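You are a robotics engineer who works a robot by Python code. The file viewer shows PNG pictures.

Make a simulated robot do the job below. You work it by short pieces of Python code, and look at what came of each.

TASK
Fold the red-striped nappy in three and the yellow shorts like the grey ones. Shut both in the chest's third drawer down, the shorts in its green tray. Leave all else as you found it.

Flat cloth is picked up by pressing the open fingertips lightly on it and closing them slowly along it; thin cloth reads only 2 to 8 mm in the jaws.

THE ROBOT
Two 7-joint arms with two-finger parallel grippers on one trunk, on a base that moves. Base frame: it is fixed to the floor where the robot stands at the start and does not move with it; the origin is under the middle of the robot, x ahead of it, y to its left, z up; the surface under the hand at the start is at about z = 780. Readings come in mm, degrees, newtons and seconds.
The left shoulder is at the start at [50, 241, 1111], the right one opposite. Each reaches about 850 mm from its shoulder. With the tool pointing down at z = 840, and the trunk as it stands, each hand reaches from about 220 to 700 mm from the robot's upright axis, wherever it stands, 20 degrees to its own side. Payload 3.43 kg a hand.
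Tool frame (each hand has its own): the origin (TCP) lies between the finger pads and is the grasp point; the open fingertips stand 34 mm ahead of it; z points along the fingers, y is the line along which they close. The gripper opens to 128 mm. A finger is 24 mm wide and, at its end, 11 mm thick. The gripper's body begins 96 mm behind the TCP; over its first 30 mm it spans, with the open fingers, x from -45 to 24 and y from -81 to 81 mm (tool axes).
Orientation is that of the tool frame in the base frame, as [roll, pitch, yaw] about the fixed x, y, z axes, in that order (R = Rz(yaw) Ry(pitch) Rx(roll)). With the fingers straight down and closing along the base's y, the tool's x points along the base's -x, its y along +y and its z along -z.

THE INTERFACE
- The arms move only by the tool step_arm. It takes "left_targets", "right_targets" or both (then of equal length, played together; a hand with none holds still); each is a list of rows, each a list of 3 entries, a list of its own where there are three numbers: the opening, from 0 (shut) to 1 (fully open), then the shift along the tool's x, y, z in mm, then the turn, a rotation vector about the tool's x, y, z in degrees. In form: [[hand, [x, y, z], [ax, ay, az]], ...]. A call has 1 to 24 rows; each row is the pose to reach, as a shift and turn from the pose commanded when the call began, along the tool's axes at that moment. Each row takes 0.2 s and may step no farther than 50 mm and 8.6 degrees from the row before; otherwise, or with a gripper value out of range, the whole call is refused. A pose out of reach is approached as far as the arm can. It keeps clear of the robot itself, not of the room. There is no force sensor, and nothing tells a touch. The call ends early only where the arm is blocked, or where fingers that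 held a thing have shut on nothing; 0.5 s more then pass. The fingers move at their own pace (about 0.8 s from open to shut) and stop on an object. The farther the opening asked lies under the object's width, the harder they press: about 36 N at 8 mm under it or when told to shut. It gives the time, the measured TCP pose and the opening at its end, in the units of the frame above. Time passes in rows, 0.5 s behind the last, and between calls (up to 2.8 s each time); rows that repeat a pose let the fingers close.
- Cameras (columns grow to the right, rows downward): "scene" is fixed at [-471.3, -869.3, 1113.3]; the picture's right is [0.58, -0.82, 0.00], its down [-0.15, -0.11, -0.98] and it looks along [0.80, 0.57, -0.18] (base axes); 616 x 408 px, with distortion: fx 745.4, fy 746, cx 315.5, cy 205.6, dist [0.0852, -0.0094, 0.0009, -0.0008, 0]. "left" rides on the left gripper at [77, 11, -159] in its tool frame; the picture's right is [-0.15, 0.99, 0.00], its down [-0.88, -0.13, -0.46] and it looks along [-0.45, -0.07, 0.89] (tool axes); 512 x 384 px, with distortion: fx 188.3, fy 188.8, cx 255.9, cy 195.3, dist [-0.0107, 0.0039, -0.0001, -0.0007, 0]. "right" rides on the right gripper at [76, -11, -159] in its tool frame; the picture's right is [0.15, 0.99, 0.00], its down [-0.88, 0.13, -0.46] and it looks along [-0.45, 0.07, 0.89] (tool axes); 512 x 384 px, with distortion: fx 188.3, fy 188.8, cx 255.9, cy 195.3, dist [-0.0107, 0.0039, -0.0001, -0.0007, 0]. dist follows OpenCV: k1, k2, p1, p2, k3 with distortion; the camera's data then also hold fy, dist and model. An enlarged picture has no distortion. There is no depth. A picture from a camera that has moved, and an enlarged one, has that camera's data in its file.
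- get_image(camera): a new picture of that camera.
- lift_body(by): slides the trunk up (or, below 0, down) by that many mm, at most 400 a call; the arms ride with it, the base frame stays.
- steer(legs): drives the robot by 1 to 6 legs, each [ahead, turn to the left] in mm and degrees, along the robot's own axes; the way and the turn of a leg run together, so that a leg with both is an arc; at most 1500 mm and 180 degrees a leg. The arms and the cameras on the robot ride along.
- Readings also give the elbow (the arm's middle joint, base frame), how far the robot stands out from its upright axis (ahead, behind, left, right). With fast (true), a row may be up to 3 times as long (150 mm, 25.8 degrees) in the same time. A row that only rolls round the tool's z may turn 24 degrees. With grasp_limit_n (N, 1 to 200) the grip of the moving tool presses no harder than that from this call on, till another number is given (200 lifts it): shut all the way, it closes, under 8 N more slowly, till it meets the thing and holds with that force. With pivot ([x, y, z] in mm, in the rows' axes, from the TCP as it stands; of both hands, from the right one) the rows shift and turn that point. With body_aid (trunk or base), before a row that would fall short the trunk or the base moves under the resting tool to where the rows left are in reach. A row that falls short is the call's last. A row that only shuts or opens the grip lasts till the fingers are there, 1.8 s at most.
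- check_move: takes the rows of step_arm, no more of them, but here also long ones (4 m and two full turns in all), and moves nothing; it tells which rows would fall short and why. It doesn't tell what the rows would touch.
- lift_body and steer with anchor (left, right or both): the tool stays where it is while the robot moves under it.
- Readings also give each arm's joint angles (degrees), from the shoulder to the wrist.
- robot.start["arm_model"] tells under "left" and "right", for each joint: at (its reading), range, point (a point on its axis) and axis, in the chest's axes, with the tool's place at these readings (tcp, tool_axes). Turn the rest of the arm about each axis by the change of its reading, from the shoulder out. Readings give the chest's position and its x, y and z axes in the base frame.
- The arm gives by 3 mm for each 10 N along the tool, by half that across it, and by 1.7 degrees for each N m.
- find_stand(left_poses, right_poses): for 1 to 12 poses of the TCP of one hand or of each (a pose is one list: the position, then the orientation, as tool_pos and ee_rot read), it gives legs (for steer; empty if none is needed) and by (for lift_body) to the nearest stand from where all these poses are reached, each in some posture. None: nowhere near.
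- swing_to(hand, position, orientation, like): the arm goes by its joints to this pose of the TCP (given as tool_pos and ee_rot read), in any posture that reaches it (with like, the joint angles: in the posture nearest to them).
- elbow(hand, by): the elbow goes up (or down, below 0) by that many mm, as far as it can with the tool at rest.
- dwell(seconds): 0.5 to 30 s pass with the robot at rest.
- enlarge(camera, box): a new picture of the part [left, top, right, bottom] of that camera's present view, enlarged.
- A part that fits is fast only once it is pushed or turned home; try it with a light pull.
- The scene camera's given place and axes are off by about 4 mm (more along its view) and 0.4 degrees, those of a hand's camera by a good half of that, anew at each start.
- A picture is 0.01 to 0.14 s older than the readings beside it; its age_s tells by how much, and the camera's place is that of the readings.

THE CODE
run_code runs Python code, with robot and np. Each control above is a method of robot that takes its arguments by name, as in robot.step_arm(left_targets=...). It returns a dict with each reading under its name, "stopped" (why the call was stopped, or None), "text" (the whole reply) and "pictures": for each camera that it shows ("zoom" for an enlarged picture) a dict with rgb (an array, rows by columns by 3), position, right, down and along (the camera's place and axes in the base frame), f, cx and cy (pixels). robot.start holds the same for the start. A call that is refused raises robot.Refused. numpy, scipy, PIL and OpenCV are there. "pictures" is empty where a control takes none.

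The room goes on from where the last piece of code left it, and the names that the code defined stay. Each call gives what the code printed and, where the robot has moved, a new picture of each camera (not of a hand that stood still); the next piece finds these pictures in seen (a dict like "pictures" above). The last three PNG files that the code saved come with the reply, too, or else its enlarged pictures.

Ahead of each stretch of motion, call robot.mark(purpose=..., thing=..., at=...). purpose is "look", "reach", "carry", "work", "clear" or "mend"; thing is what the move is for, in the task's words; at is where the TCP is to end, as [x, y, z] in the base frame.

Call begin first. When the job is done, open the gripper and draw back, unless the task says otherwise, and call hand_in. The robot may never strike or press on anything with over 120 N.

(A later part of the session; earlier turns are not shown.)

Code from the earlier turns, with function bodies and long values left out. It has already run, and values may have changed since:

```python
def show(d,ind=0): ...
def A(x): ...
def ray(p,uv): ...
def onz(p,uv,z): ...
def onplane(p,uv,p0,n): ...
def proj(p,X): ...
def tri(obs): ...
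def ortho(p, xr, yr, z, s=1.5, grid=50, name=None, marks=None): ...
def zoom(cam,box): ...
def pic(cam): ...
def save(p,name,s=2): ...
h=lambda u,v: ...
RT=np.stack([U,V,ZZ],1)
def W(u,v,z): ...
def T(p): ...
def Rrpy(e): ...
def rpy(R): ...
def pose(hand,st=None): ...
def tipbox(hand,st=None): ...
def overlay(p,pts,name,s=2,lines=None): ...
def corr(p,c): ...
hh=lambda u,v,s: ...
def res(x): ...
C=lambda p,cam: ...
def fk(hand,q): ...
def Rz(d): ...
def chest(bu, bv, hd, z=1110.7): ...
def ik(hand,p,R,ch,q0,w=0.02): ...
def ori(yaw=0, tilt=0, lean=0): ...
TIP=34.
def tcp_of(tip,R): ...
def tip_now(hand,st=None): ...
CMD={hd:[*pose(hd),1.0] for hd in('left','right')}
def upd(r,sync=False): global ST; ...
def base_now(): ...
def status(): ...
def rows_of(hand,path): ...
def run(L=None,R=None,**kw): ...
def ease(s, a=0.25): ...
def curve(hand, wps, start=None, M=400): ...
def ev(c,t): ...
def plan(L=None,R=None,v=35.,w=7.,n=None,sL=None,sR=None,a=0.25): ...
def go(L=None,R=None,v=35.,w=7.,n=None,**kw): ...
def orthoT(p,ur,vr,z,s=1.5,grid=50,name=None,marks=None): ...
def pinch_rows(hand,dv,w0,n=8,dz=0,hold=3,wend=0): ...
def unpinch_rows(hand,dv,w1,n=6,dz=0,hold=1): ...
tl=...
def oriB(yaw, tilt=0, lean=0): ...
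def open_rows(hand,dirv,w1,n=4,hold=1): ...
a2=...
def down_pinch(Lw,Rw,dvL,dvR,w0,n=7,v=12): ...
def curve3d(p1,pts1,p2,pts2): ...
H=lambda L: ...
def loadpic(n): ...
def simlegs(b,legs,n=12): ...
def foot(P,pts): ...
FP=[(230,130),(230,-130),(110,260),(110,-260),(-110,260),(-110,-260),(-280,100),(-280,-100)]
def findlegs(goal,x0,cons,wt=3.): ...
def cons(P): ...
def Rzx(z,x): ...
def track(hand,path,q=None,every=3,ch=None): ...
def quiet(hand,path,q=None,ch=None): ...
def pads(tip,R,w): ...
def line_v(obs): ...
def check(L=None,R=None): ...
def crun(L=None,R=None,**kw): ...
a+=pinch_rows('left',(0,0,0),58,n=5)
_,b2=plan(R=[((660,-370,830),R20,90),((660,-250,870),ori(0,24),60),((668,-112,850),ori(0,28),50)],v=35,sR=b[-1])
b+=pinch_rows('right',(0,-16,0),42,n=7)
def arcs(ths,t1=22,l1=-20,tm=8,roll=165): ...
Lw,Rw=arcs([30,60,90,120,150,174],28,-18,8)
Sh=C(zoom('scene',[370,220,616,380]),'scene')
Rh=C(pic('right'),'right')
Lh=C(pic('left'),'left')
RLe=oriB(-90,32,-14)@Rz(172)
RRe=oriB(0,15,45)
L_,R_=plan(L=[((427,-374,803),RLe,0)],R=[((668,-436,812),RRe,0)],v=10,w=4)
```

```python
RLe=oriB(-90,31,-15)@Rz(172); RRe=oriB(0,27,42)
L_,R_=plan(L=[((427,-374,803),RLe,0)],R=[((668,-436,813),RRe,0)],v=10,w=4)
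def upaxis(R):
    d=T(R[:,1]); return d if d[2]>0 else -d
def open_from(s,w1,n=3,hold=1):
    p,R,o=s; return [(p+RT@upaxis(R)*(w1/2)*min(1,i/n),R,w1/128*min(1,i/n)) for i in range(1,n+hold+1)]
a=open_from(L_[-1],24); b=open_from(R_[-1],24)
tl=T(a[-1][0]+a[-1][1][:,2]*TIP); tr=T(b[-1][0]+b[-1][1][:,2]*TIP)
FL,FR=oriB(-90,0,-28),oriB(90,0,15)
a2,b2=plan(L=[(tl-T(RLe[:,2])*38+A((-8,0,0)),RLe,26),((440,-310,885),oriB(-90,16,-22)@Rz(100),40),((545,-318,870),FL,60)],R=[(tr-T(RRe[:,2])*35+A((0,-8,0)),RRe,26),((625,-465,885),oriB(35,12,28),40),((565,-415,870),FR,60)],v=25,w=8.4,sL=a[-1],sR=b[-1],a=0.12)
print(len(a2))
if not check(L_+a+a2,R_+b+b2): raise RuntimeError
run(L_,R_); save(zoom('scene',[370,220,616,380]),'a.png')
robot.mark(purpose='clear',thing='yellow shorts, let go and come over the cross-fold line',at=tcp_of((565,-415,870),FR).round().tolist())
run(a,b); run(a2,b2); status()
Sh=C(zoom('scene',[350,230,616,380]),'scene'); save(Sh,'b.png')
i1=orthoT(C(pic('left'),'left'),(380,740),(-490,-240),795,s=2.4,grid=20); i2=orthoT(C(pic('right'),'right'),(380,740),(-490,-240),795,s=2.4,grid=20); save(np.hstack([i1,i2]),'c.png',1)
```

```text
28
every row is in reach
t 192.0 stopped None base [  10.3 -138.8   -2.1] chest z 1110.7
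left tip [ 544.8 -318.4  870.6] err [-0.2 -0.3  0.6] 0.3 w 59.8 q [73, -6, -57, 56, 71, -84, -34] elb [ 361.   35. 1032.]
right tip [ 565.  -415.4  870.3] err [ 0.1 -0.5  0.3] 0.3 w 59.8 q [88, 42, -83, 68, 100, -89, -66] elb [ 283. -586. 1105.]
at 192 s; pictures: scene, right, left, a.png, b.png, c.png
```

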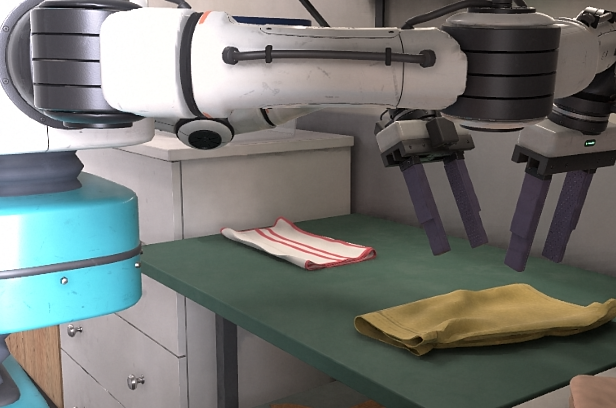

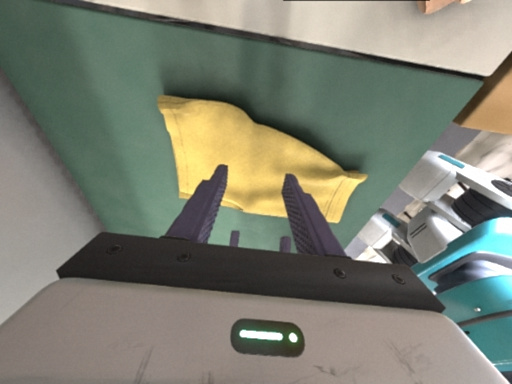

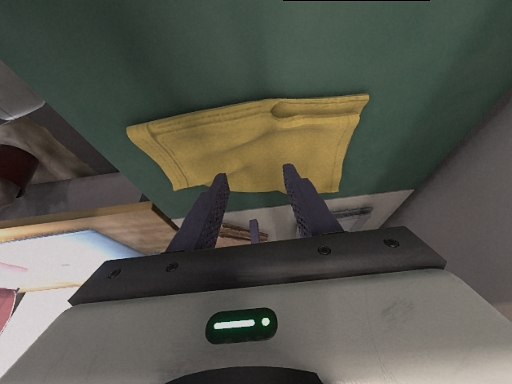

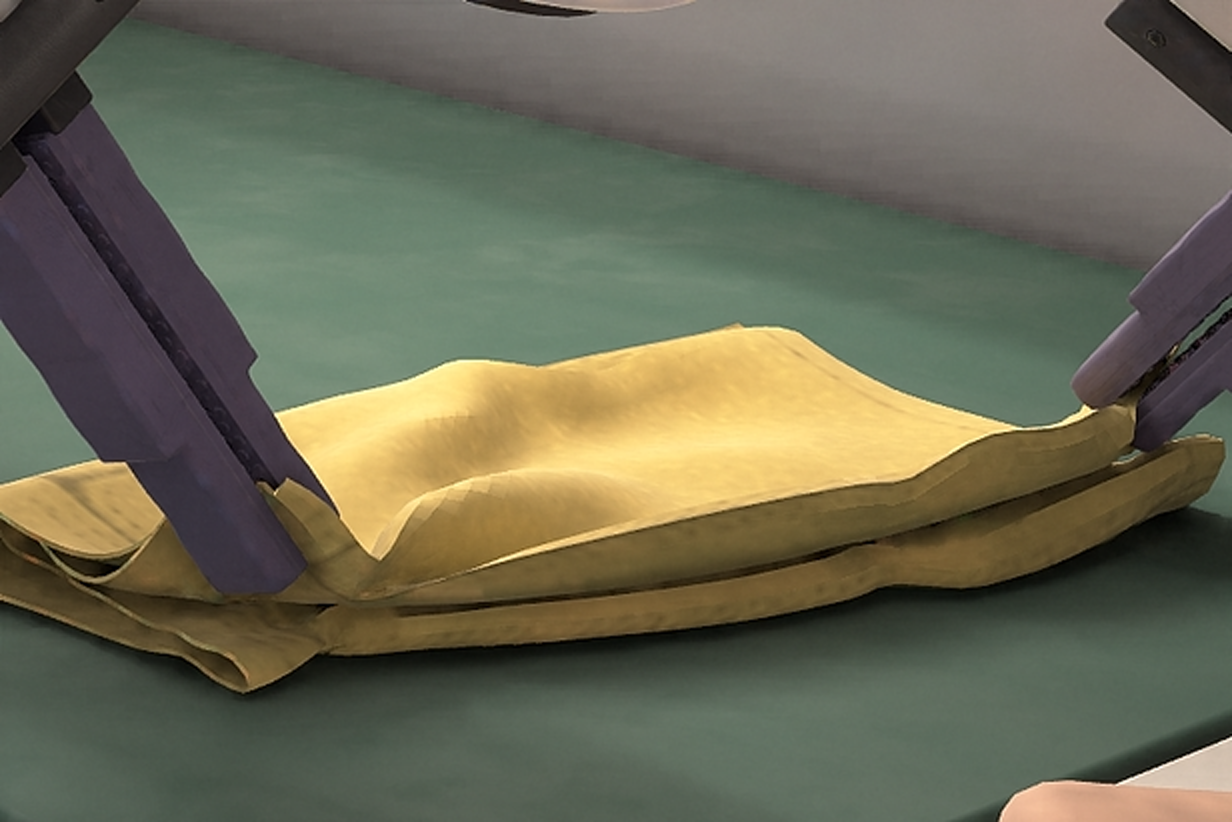

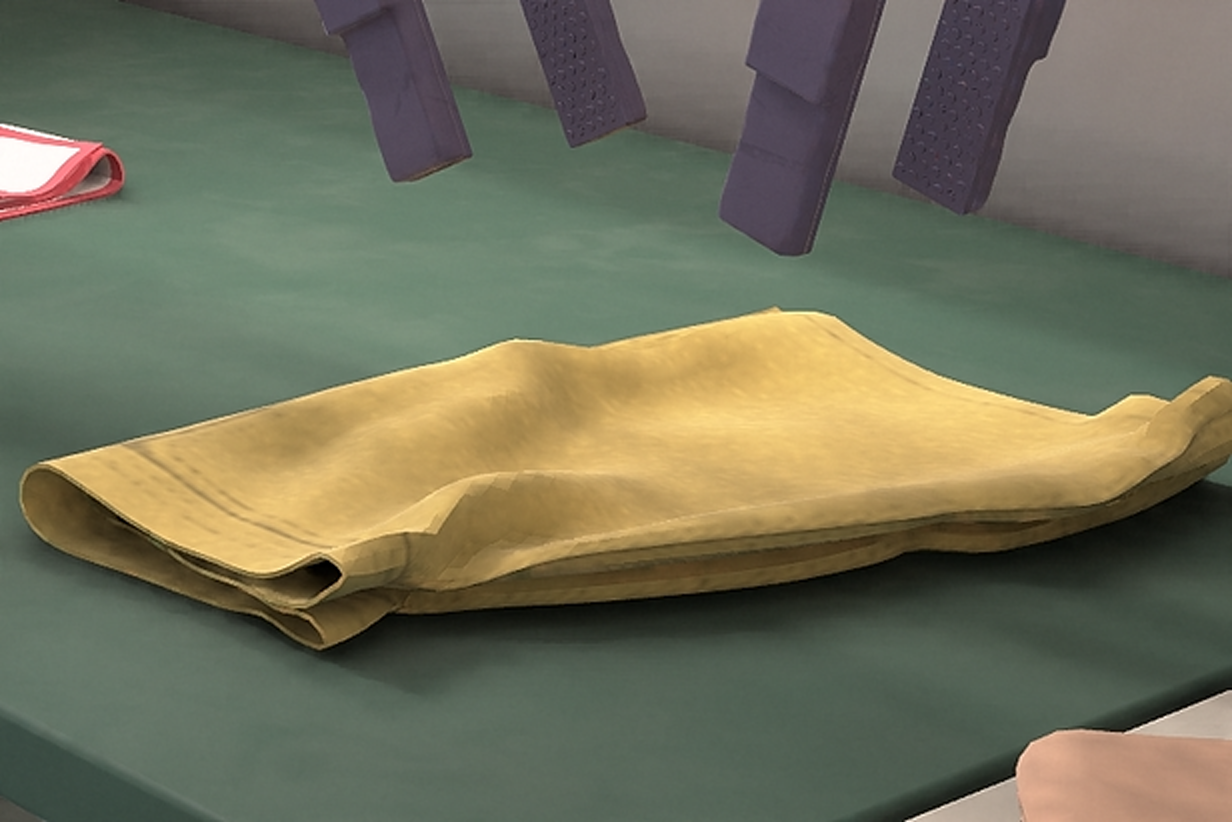

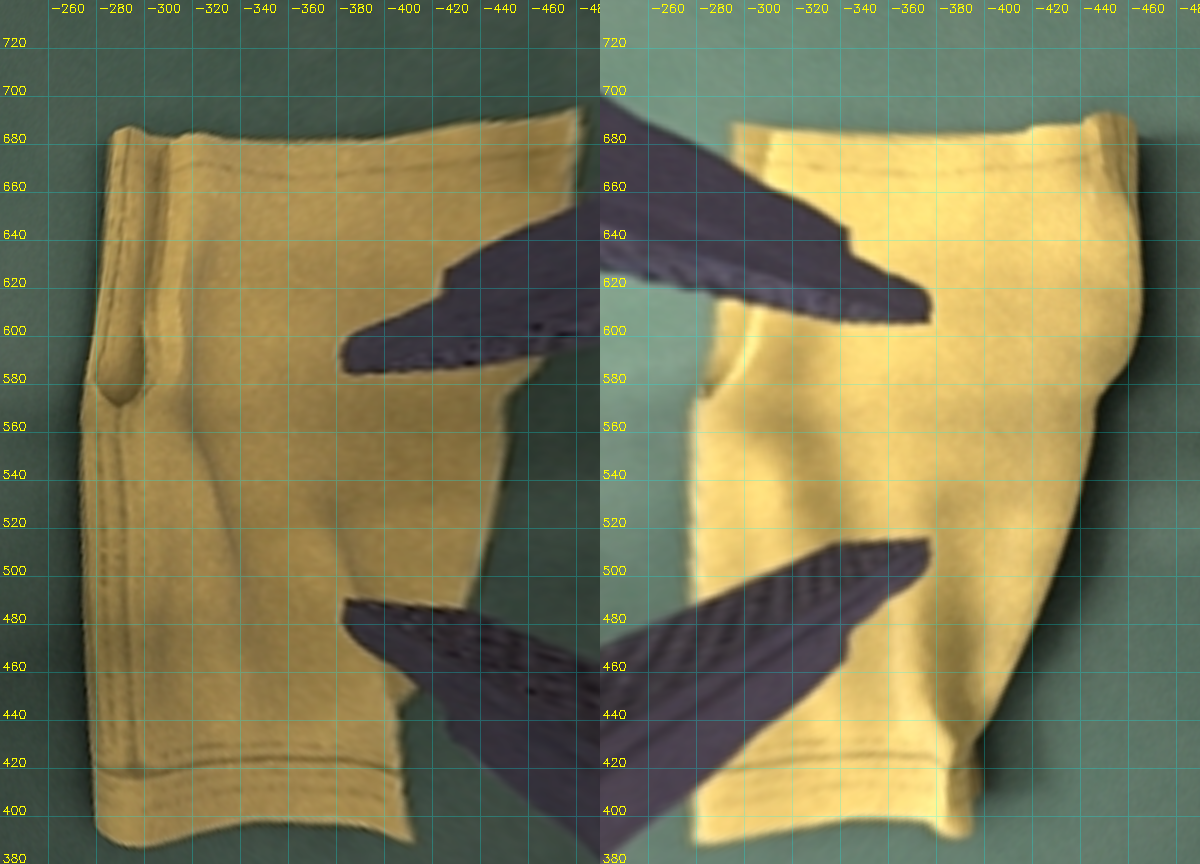

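```python
robot.mark(purpose='reach',thing='yellow shorts, cross-fold line',at=tcp_of((560,-402,788),FR).round().tolist())
a,b=plan(L=[((560,-326,830),FL,60),((560,-328,790),FL,60)],R=[((560,-404,830),FR,60),((560,-402,787.5),FR,60)],v=14)
crun(a,b); status()
run(pinch_rows('left',(0,0,0),60,n=10),pinch_rows('right',(0,0,0),60,n=10)); status()
save(zoom('scene',[370,230,600,380]),'a.png'); save(zoom('right',[176,90,336,220]),'b.png'); save(zoom('left',[176,90,336,220]),'c.png')
```

```text
every row is in reach
t 194.4 stopped None base [  10.3 -138.8   -2.1] chest z 1110.1
left tip [ 559.9 -327.4  790.7] err [-0.1  0.7  0.7] 0.3 w 60.1 q [68, -11, -59, 44, 69, -75, -43] elb [ 348.   12. 1009.]
right tip [ 560.1 -402.2  788.4] err [ 0.1 -0.3  0.9] 0.4 w 59.8 q [81, 42, -86, 70, 98, -79, -66] elb [ 282. -584. 1073.]
t 199.6 stopped None base [  10.3 -138.8   -2.1] chest z 1110.1
left tip [ 560.5 -328.   790.9] err [0.3 0.  0.9] 0.3 w 3.1 q [68, -11, -59, 43, 69, -75, -43] elb [ 348.   12. 1009.]
right tip [ 559.7 -401.7  788. ] err [-0.2  0.2  0.5] 0.3 w 2.6 q [81, 42, -86, 70, 98, -79, -66] elb [ 282. -584. 1073.]
at 200 s; pictures: scene, right, left, a.png, b.png, c.png
```

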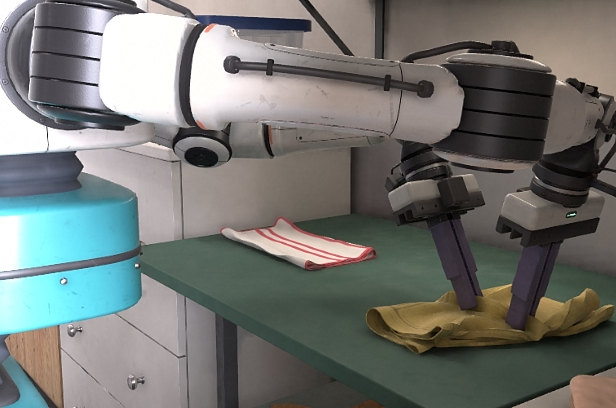

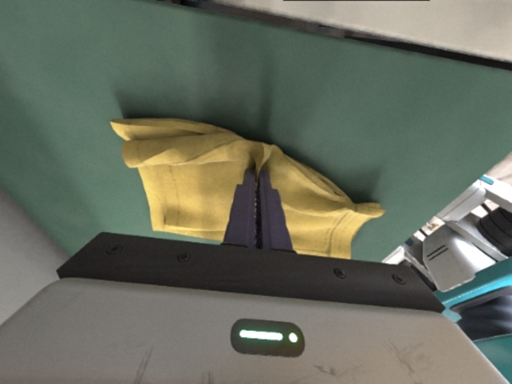

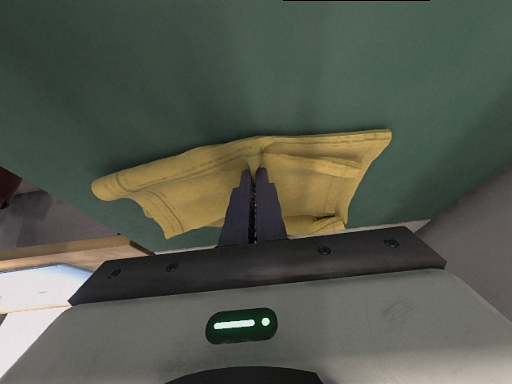

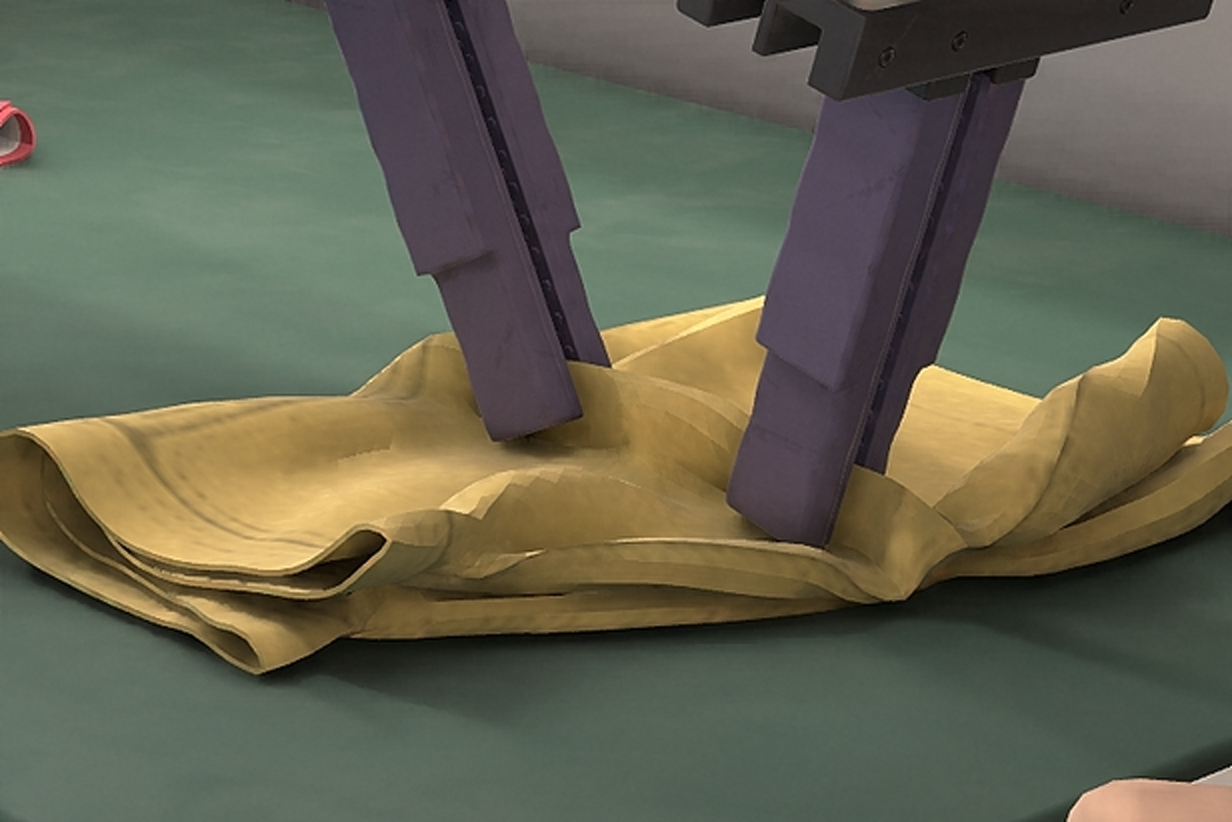

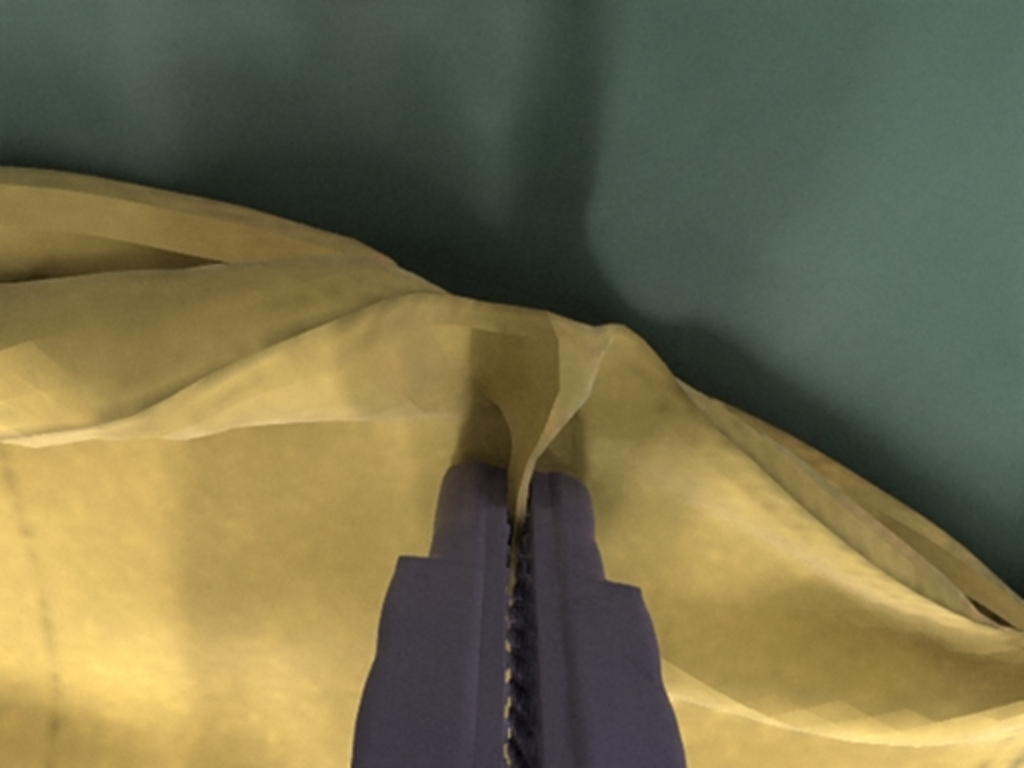

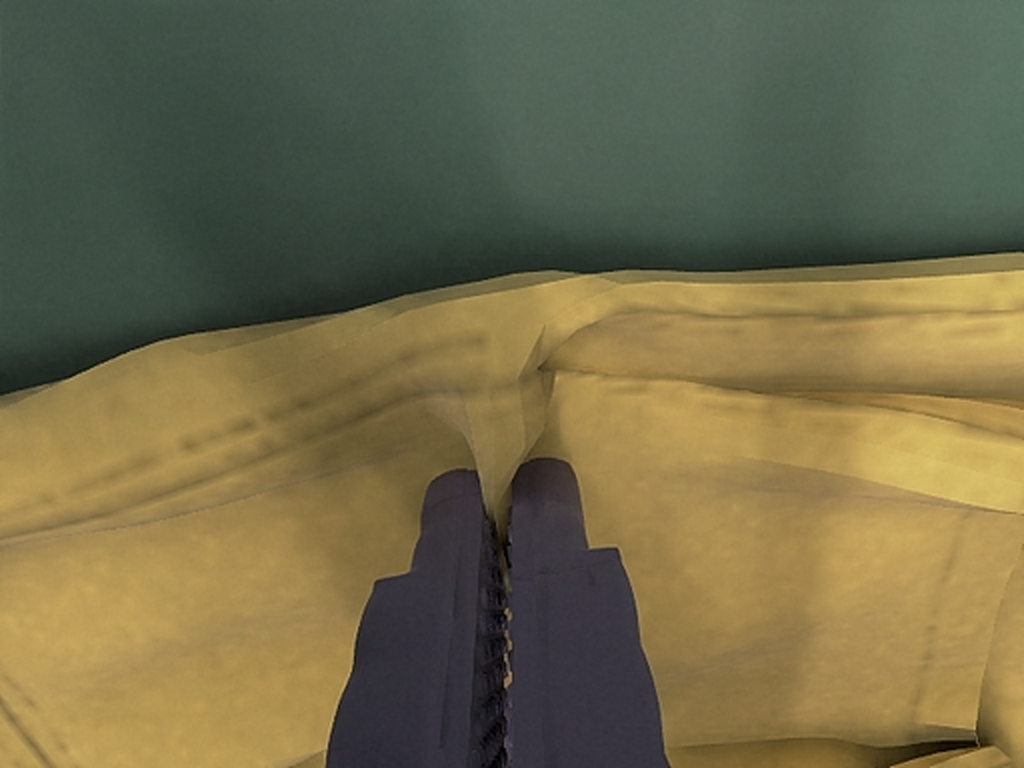

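```python
status()
pl=pic('left'); pr=pic('right'); ps=pic('scene')
save(pl,'l.png'); save(pr,'r.png'); save(ps,'s.png')
```

```text
t 199.6 stopped None base [  10.3 -138.8   -2.1] chest z 1110.1
left tip [ 560.5 -328.   790.9] err [0.3 0.  0.9] 0.3 w 3.1 q [68, -11, -59, 43, 69, -75, -43] elb [ 348.   12. 1009.]
right tip [ 559.7 -401.7  788. ] err [-0.2  0.2  0.5] 0.3 w 2.6 q [81, 42, -86, 70, 98, -79, -66] elb [ 282. -584. 1073.]
at 200 s; pictures: l.png, r.png, s.png
```

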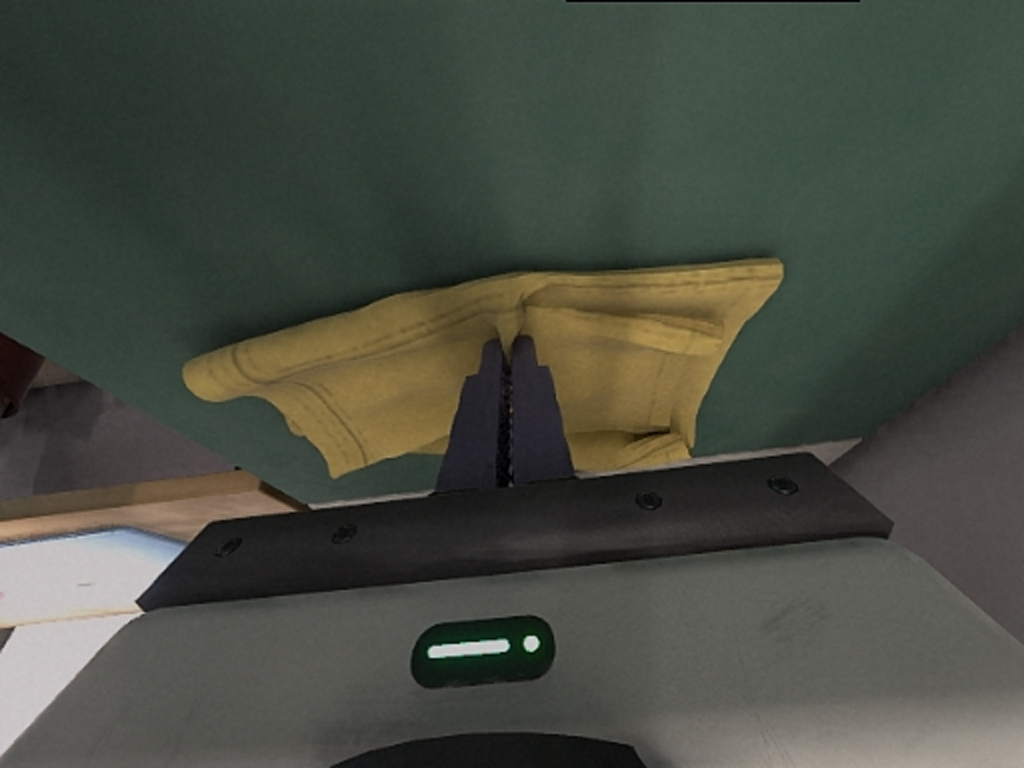

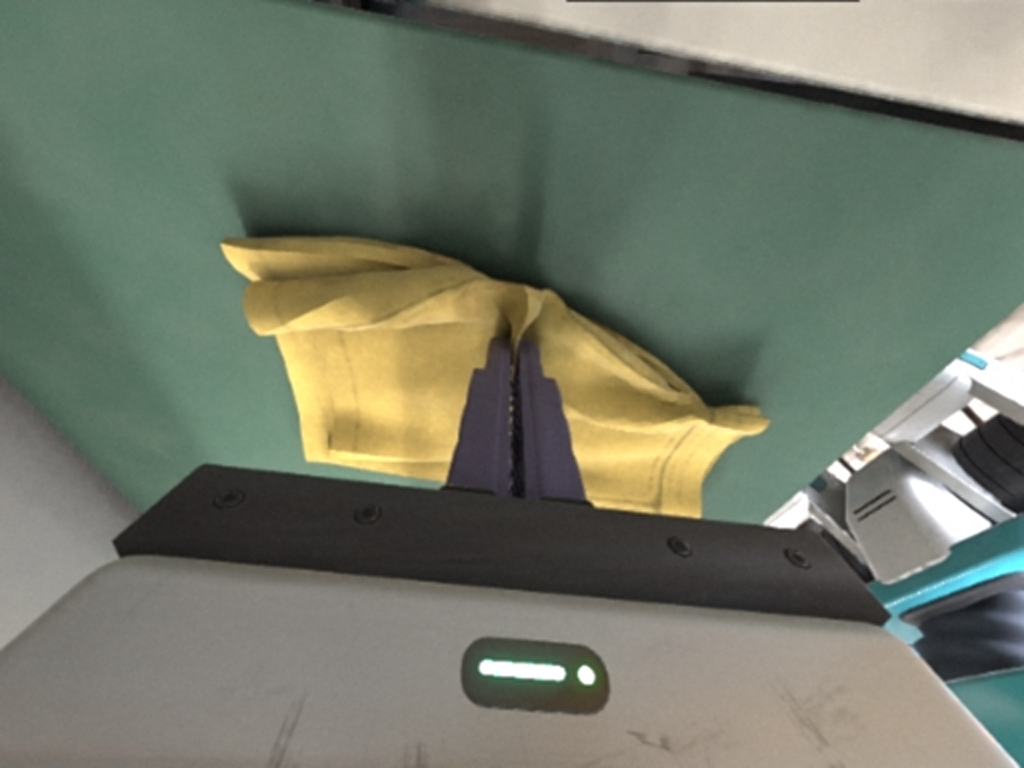

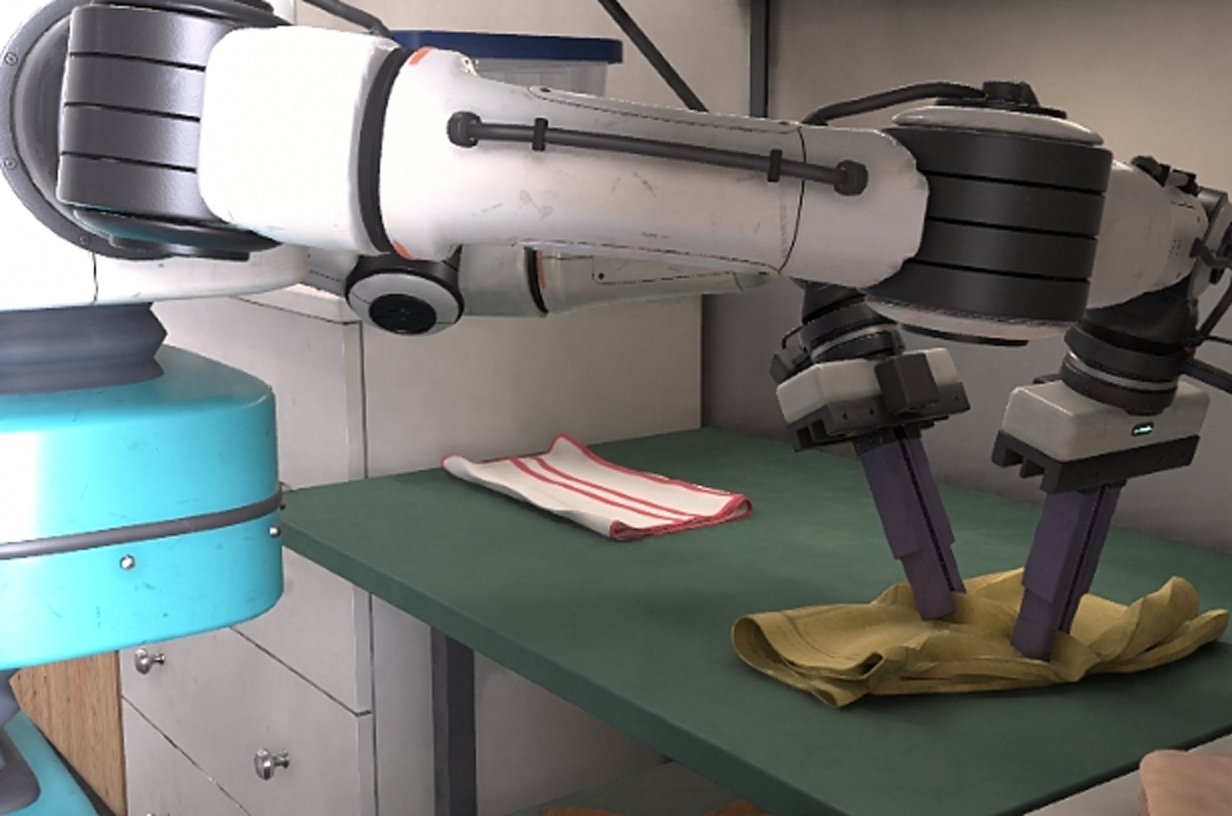

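```python
zs=zoom('scene',[355,265,616,375]); save(zs,'zs.png',2)
zr=zoom('right',[100,90,400,270]); save(zr,'zr.png',2)
zl=zoom('left',[80,100,400,260]); save(zl,'zl.png',2)
print(zs['rgb'].shape, zr['rgb'].shape)
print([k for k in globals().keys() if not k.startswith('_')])
```

```text
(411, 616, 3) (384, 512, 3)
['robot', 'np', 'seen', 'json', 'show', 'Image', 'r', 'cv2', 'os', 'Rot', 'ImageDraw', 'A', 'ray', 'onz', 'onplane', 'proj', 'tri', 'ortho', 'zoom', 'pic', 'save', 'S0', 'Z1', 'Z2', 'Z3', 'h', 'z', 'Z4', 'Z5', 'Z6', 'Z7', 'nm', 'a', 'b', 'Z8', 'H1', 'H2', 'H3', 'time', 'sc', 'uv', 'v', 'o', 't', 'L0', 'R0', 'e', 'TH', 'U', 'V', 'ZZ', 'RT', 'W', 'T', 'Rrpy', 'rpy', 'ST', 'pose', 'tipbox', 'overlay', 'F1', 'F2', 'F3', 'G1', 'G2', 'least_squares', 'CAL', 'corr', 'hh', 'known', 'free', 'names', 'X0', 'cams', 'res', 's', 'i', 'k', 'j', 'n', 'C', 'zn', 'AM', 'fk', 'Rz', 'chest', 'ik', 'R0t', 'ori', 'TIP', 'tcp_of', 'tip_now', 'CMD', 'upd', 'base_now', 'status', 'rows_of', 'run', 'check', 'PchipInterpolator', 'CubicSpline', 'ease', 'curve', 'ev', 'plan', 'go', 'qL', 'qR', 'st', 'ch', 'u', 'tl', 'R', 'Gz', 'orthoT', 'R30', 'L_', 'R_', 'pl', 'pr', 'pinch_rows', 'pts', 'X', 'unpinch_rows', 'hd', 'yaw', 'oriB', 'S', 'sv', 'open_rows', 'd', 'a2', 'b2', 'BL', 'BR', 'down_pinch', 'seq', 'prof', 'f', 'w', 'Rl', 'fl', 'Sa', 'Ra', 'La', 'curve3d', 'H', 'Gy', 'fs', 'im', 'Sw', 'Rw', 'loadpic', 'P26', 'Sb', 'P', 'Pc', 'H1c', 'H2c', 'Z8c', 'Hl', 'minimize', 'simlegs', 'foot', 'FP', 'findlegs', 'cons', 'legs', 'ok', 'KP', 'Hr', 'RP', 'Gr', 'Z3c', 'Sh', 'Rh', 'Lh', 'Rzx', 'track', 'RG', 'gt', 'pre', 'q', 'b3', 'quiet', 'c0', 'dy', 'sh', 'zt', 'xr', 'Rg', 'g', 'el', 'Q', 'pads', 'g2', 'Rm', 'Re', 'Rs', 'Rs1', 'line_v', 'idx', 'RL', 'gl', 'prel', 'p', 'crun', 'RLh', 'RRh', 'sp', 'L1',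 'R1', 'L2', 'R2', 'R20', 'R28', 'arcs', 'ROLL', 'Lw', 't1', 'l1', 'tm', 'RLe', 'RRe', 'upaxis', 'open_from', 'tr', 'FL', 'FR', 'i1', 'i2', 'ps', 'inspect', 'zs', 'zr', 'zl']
at 200 s; pictures: zs.png, zr.png, zl.png
```

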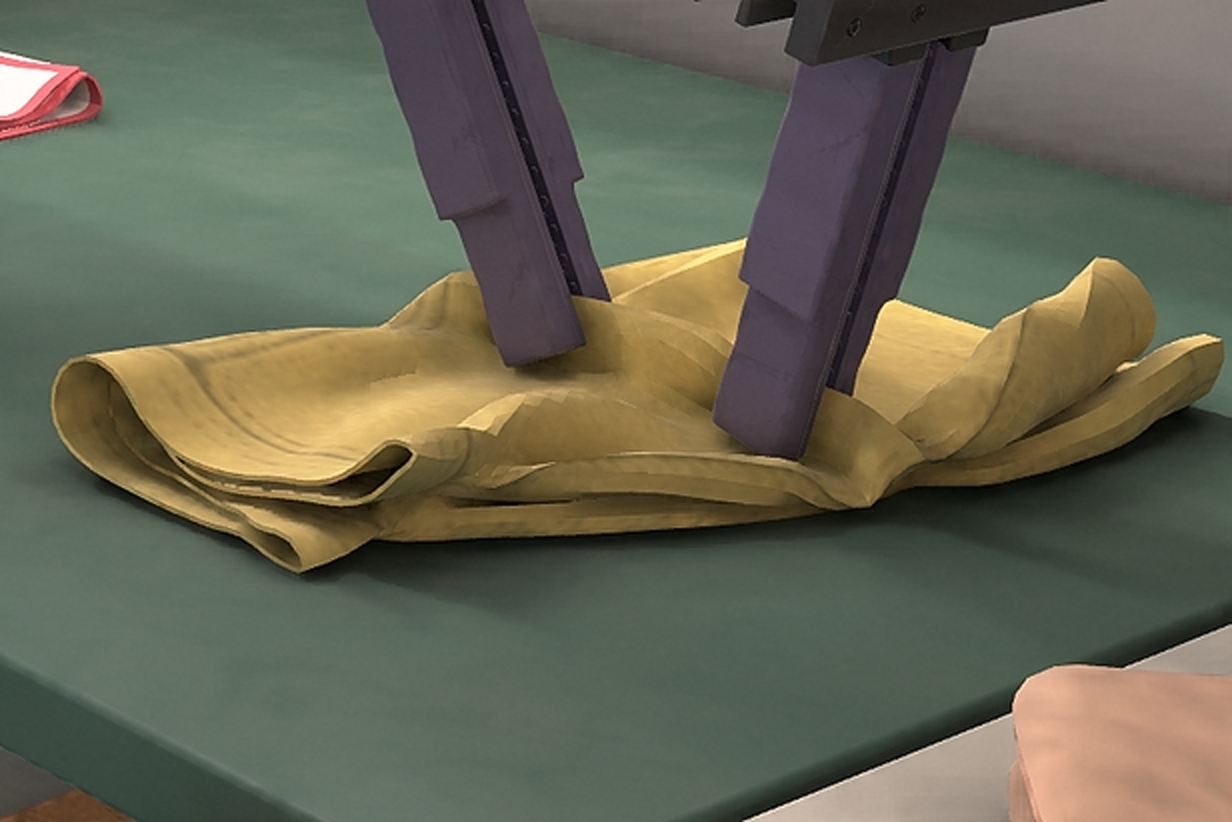

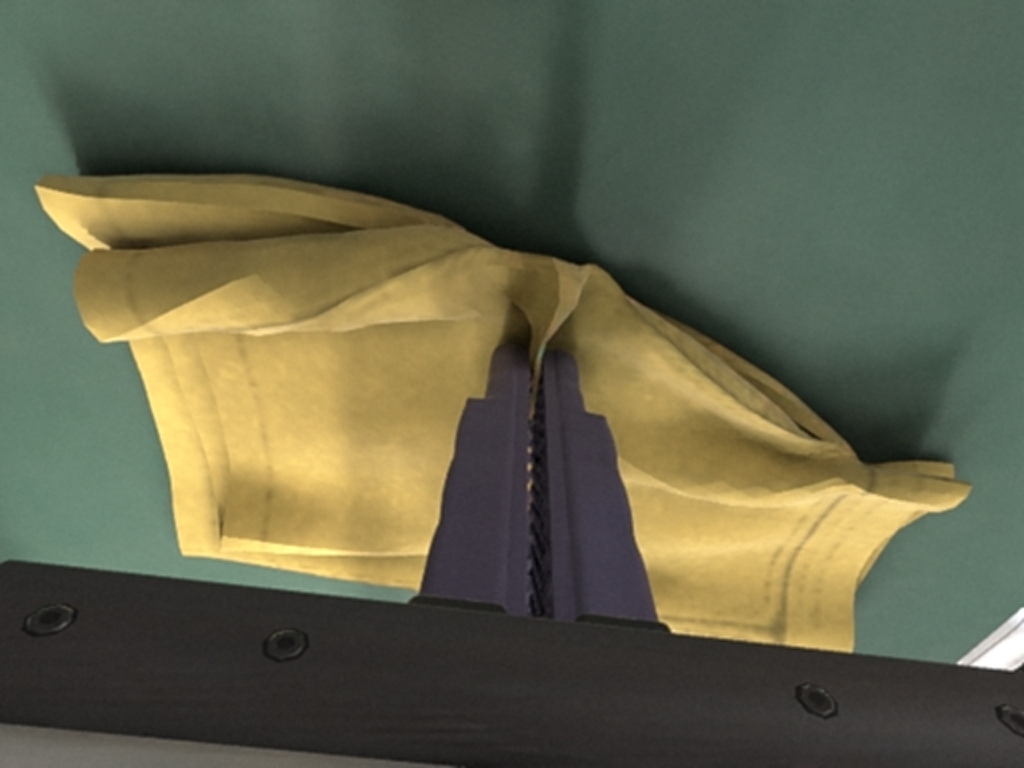

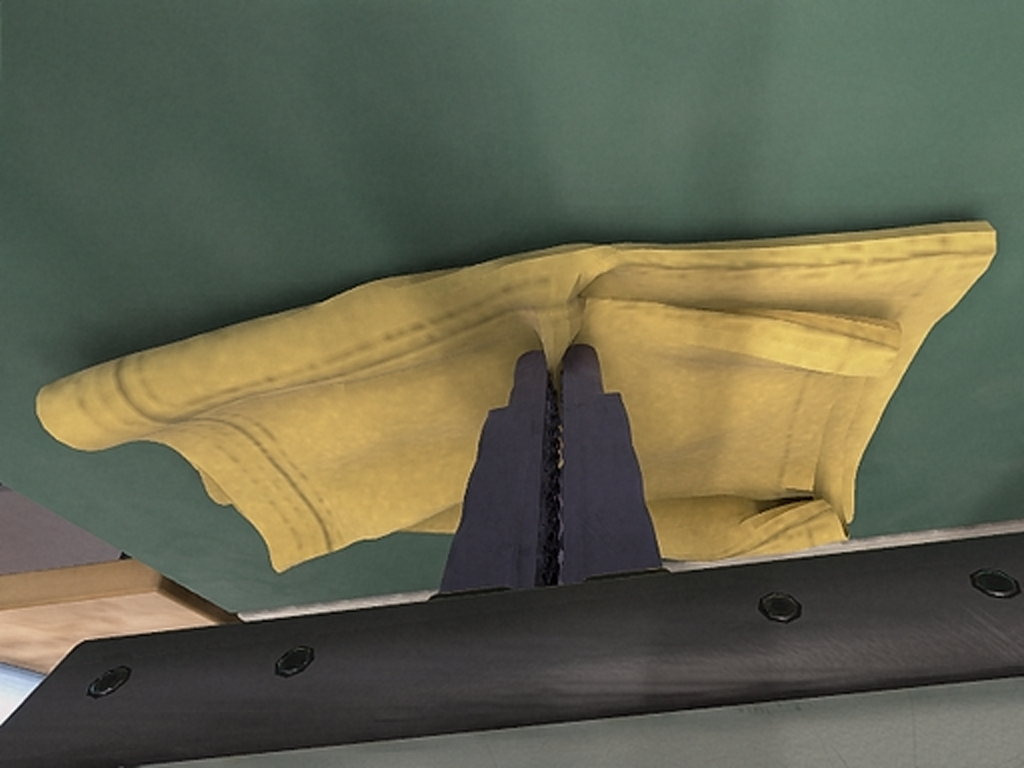

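```python
robot.mark(purpose='mend',thing='yellow shorts',at=list(CMD['right'][0]))
a=unpinch_rows('left',[0,0,0],62,n=7,dz=-0.5,hold=1)
b=unpinch_rows('right',[0,0,0],62,n=7,dz=-0.5,hold=1)
r=run(a,b); status()
zs=zoom('scene',[355,265,616,375]); save(zs,'zs.png',2)
zr=zoom('right',[100,90,400,270]); save(zr,'zr.png',2)
zl=zoom('left',[80,100,400,260]); save(zl,'zl.png',2)
```

```text
t 216.8 stopped None base [  10.3 -138.8   -2.1] chest z 1110.1
left tip [ 559.7 -328.2  790.5] err [-0.4 -0.1  1. ] 0.2 w 61.4 q [68, -11, -59, 44, 68, -75, -43] elb [ 348.   12. 1008.]
right tip [ 559.8 -402.3  787.7] err [-0.2 -0.3  0.7] 0.3 w 61.9 q [81, 42, -86, 70, 98, -79, -66] elb [ 281. -585. 1073.]
at 217 s; pictures: scene, right, left, zs.png, zr.png, zl.png
```

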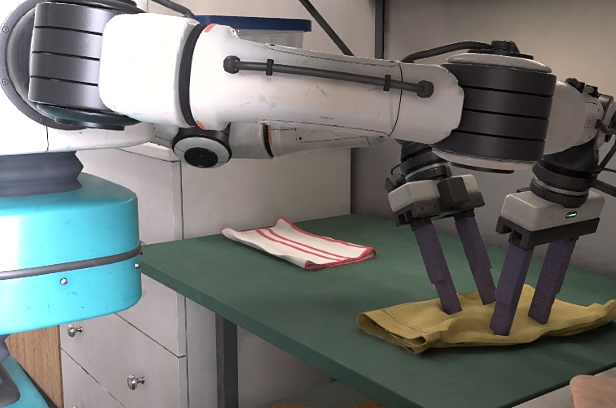

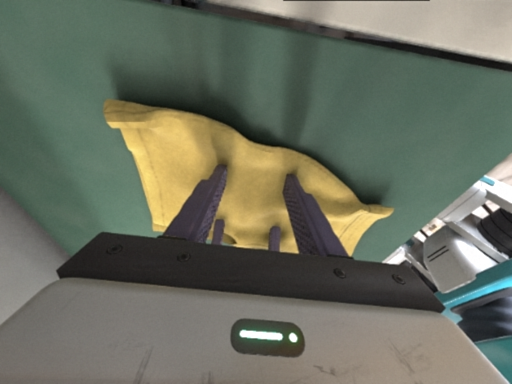

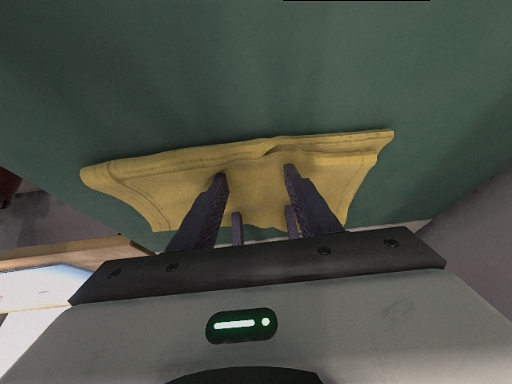

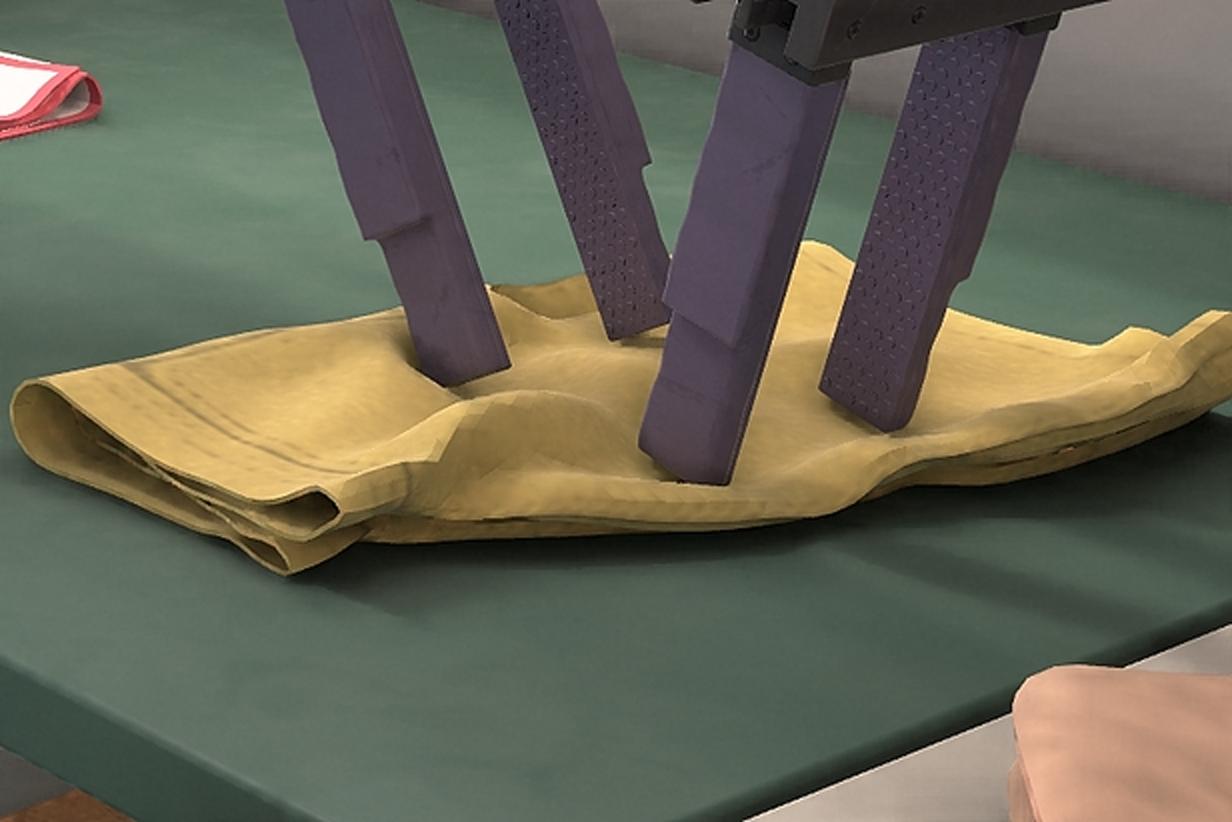

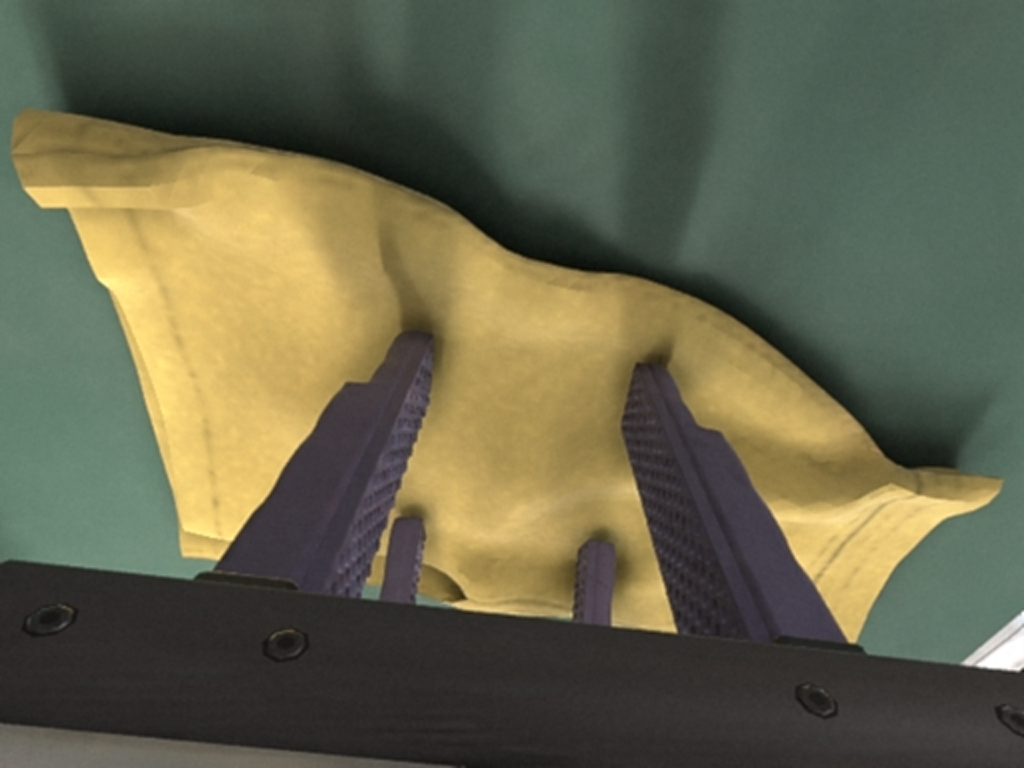

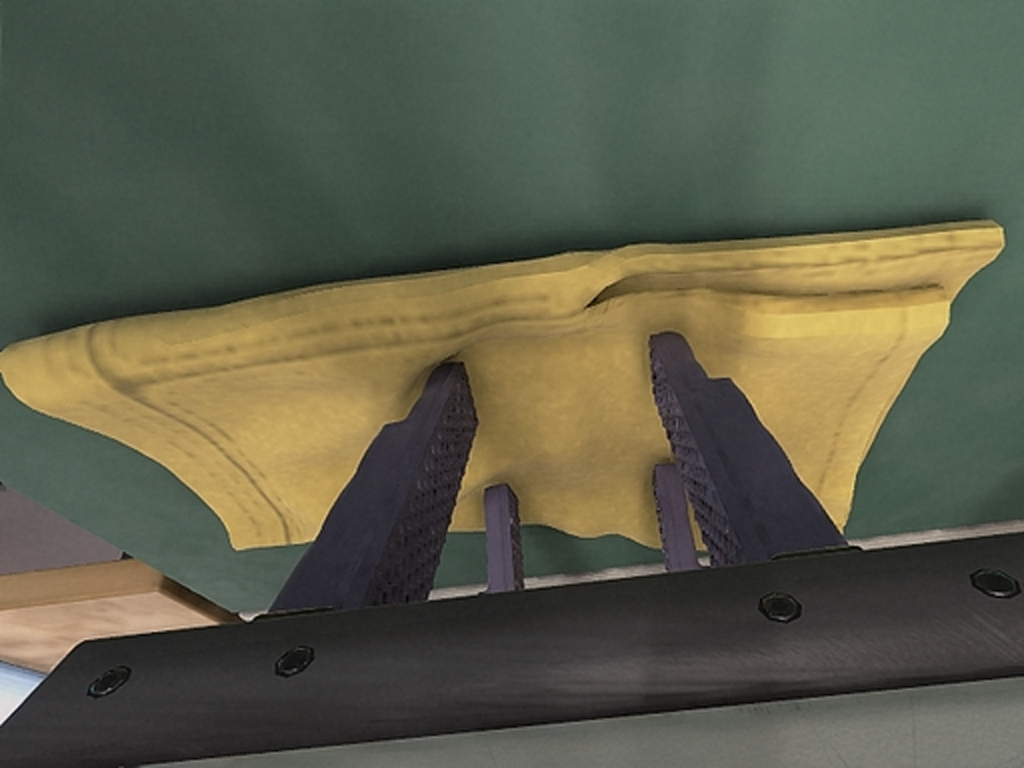

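```python
print(FP)
pl=pic('left'); pr=pic('right')
z1=zoom('scene',[345,290,465,370]); save(z1,'z1.png',2)
z2=zoom('left',[60,140,200,245]); save(z2,'z2.png',2)
z3=zoom('right',[300,170,420,260]); save(z3,'z3.png',2)
```

```text
[(230, 130), (230, -130), (110, 260), (110, -260), (-110, 260), (-110, -260), (-280, 100), (-280, -100)]
at 217 s; pictures: z1.png, z2.png, z3.png
```

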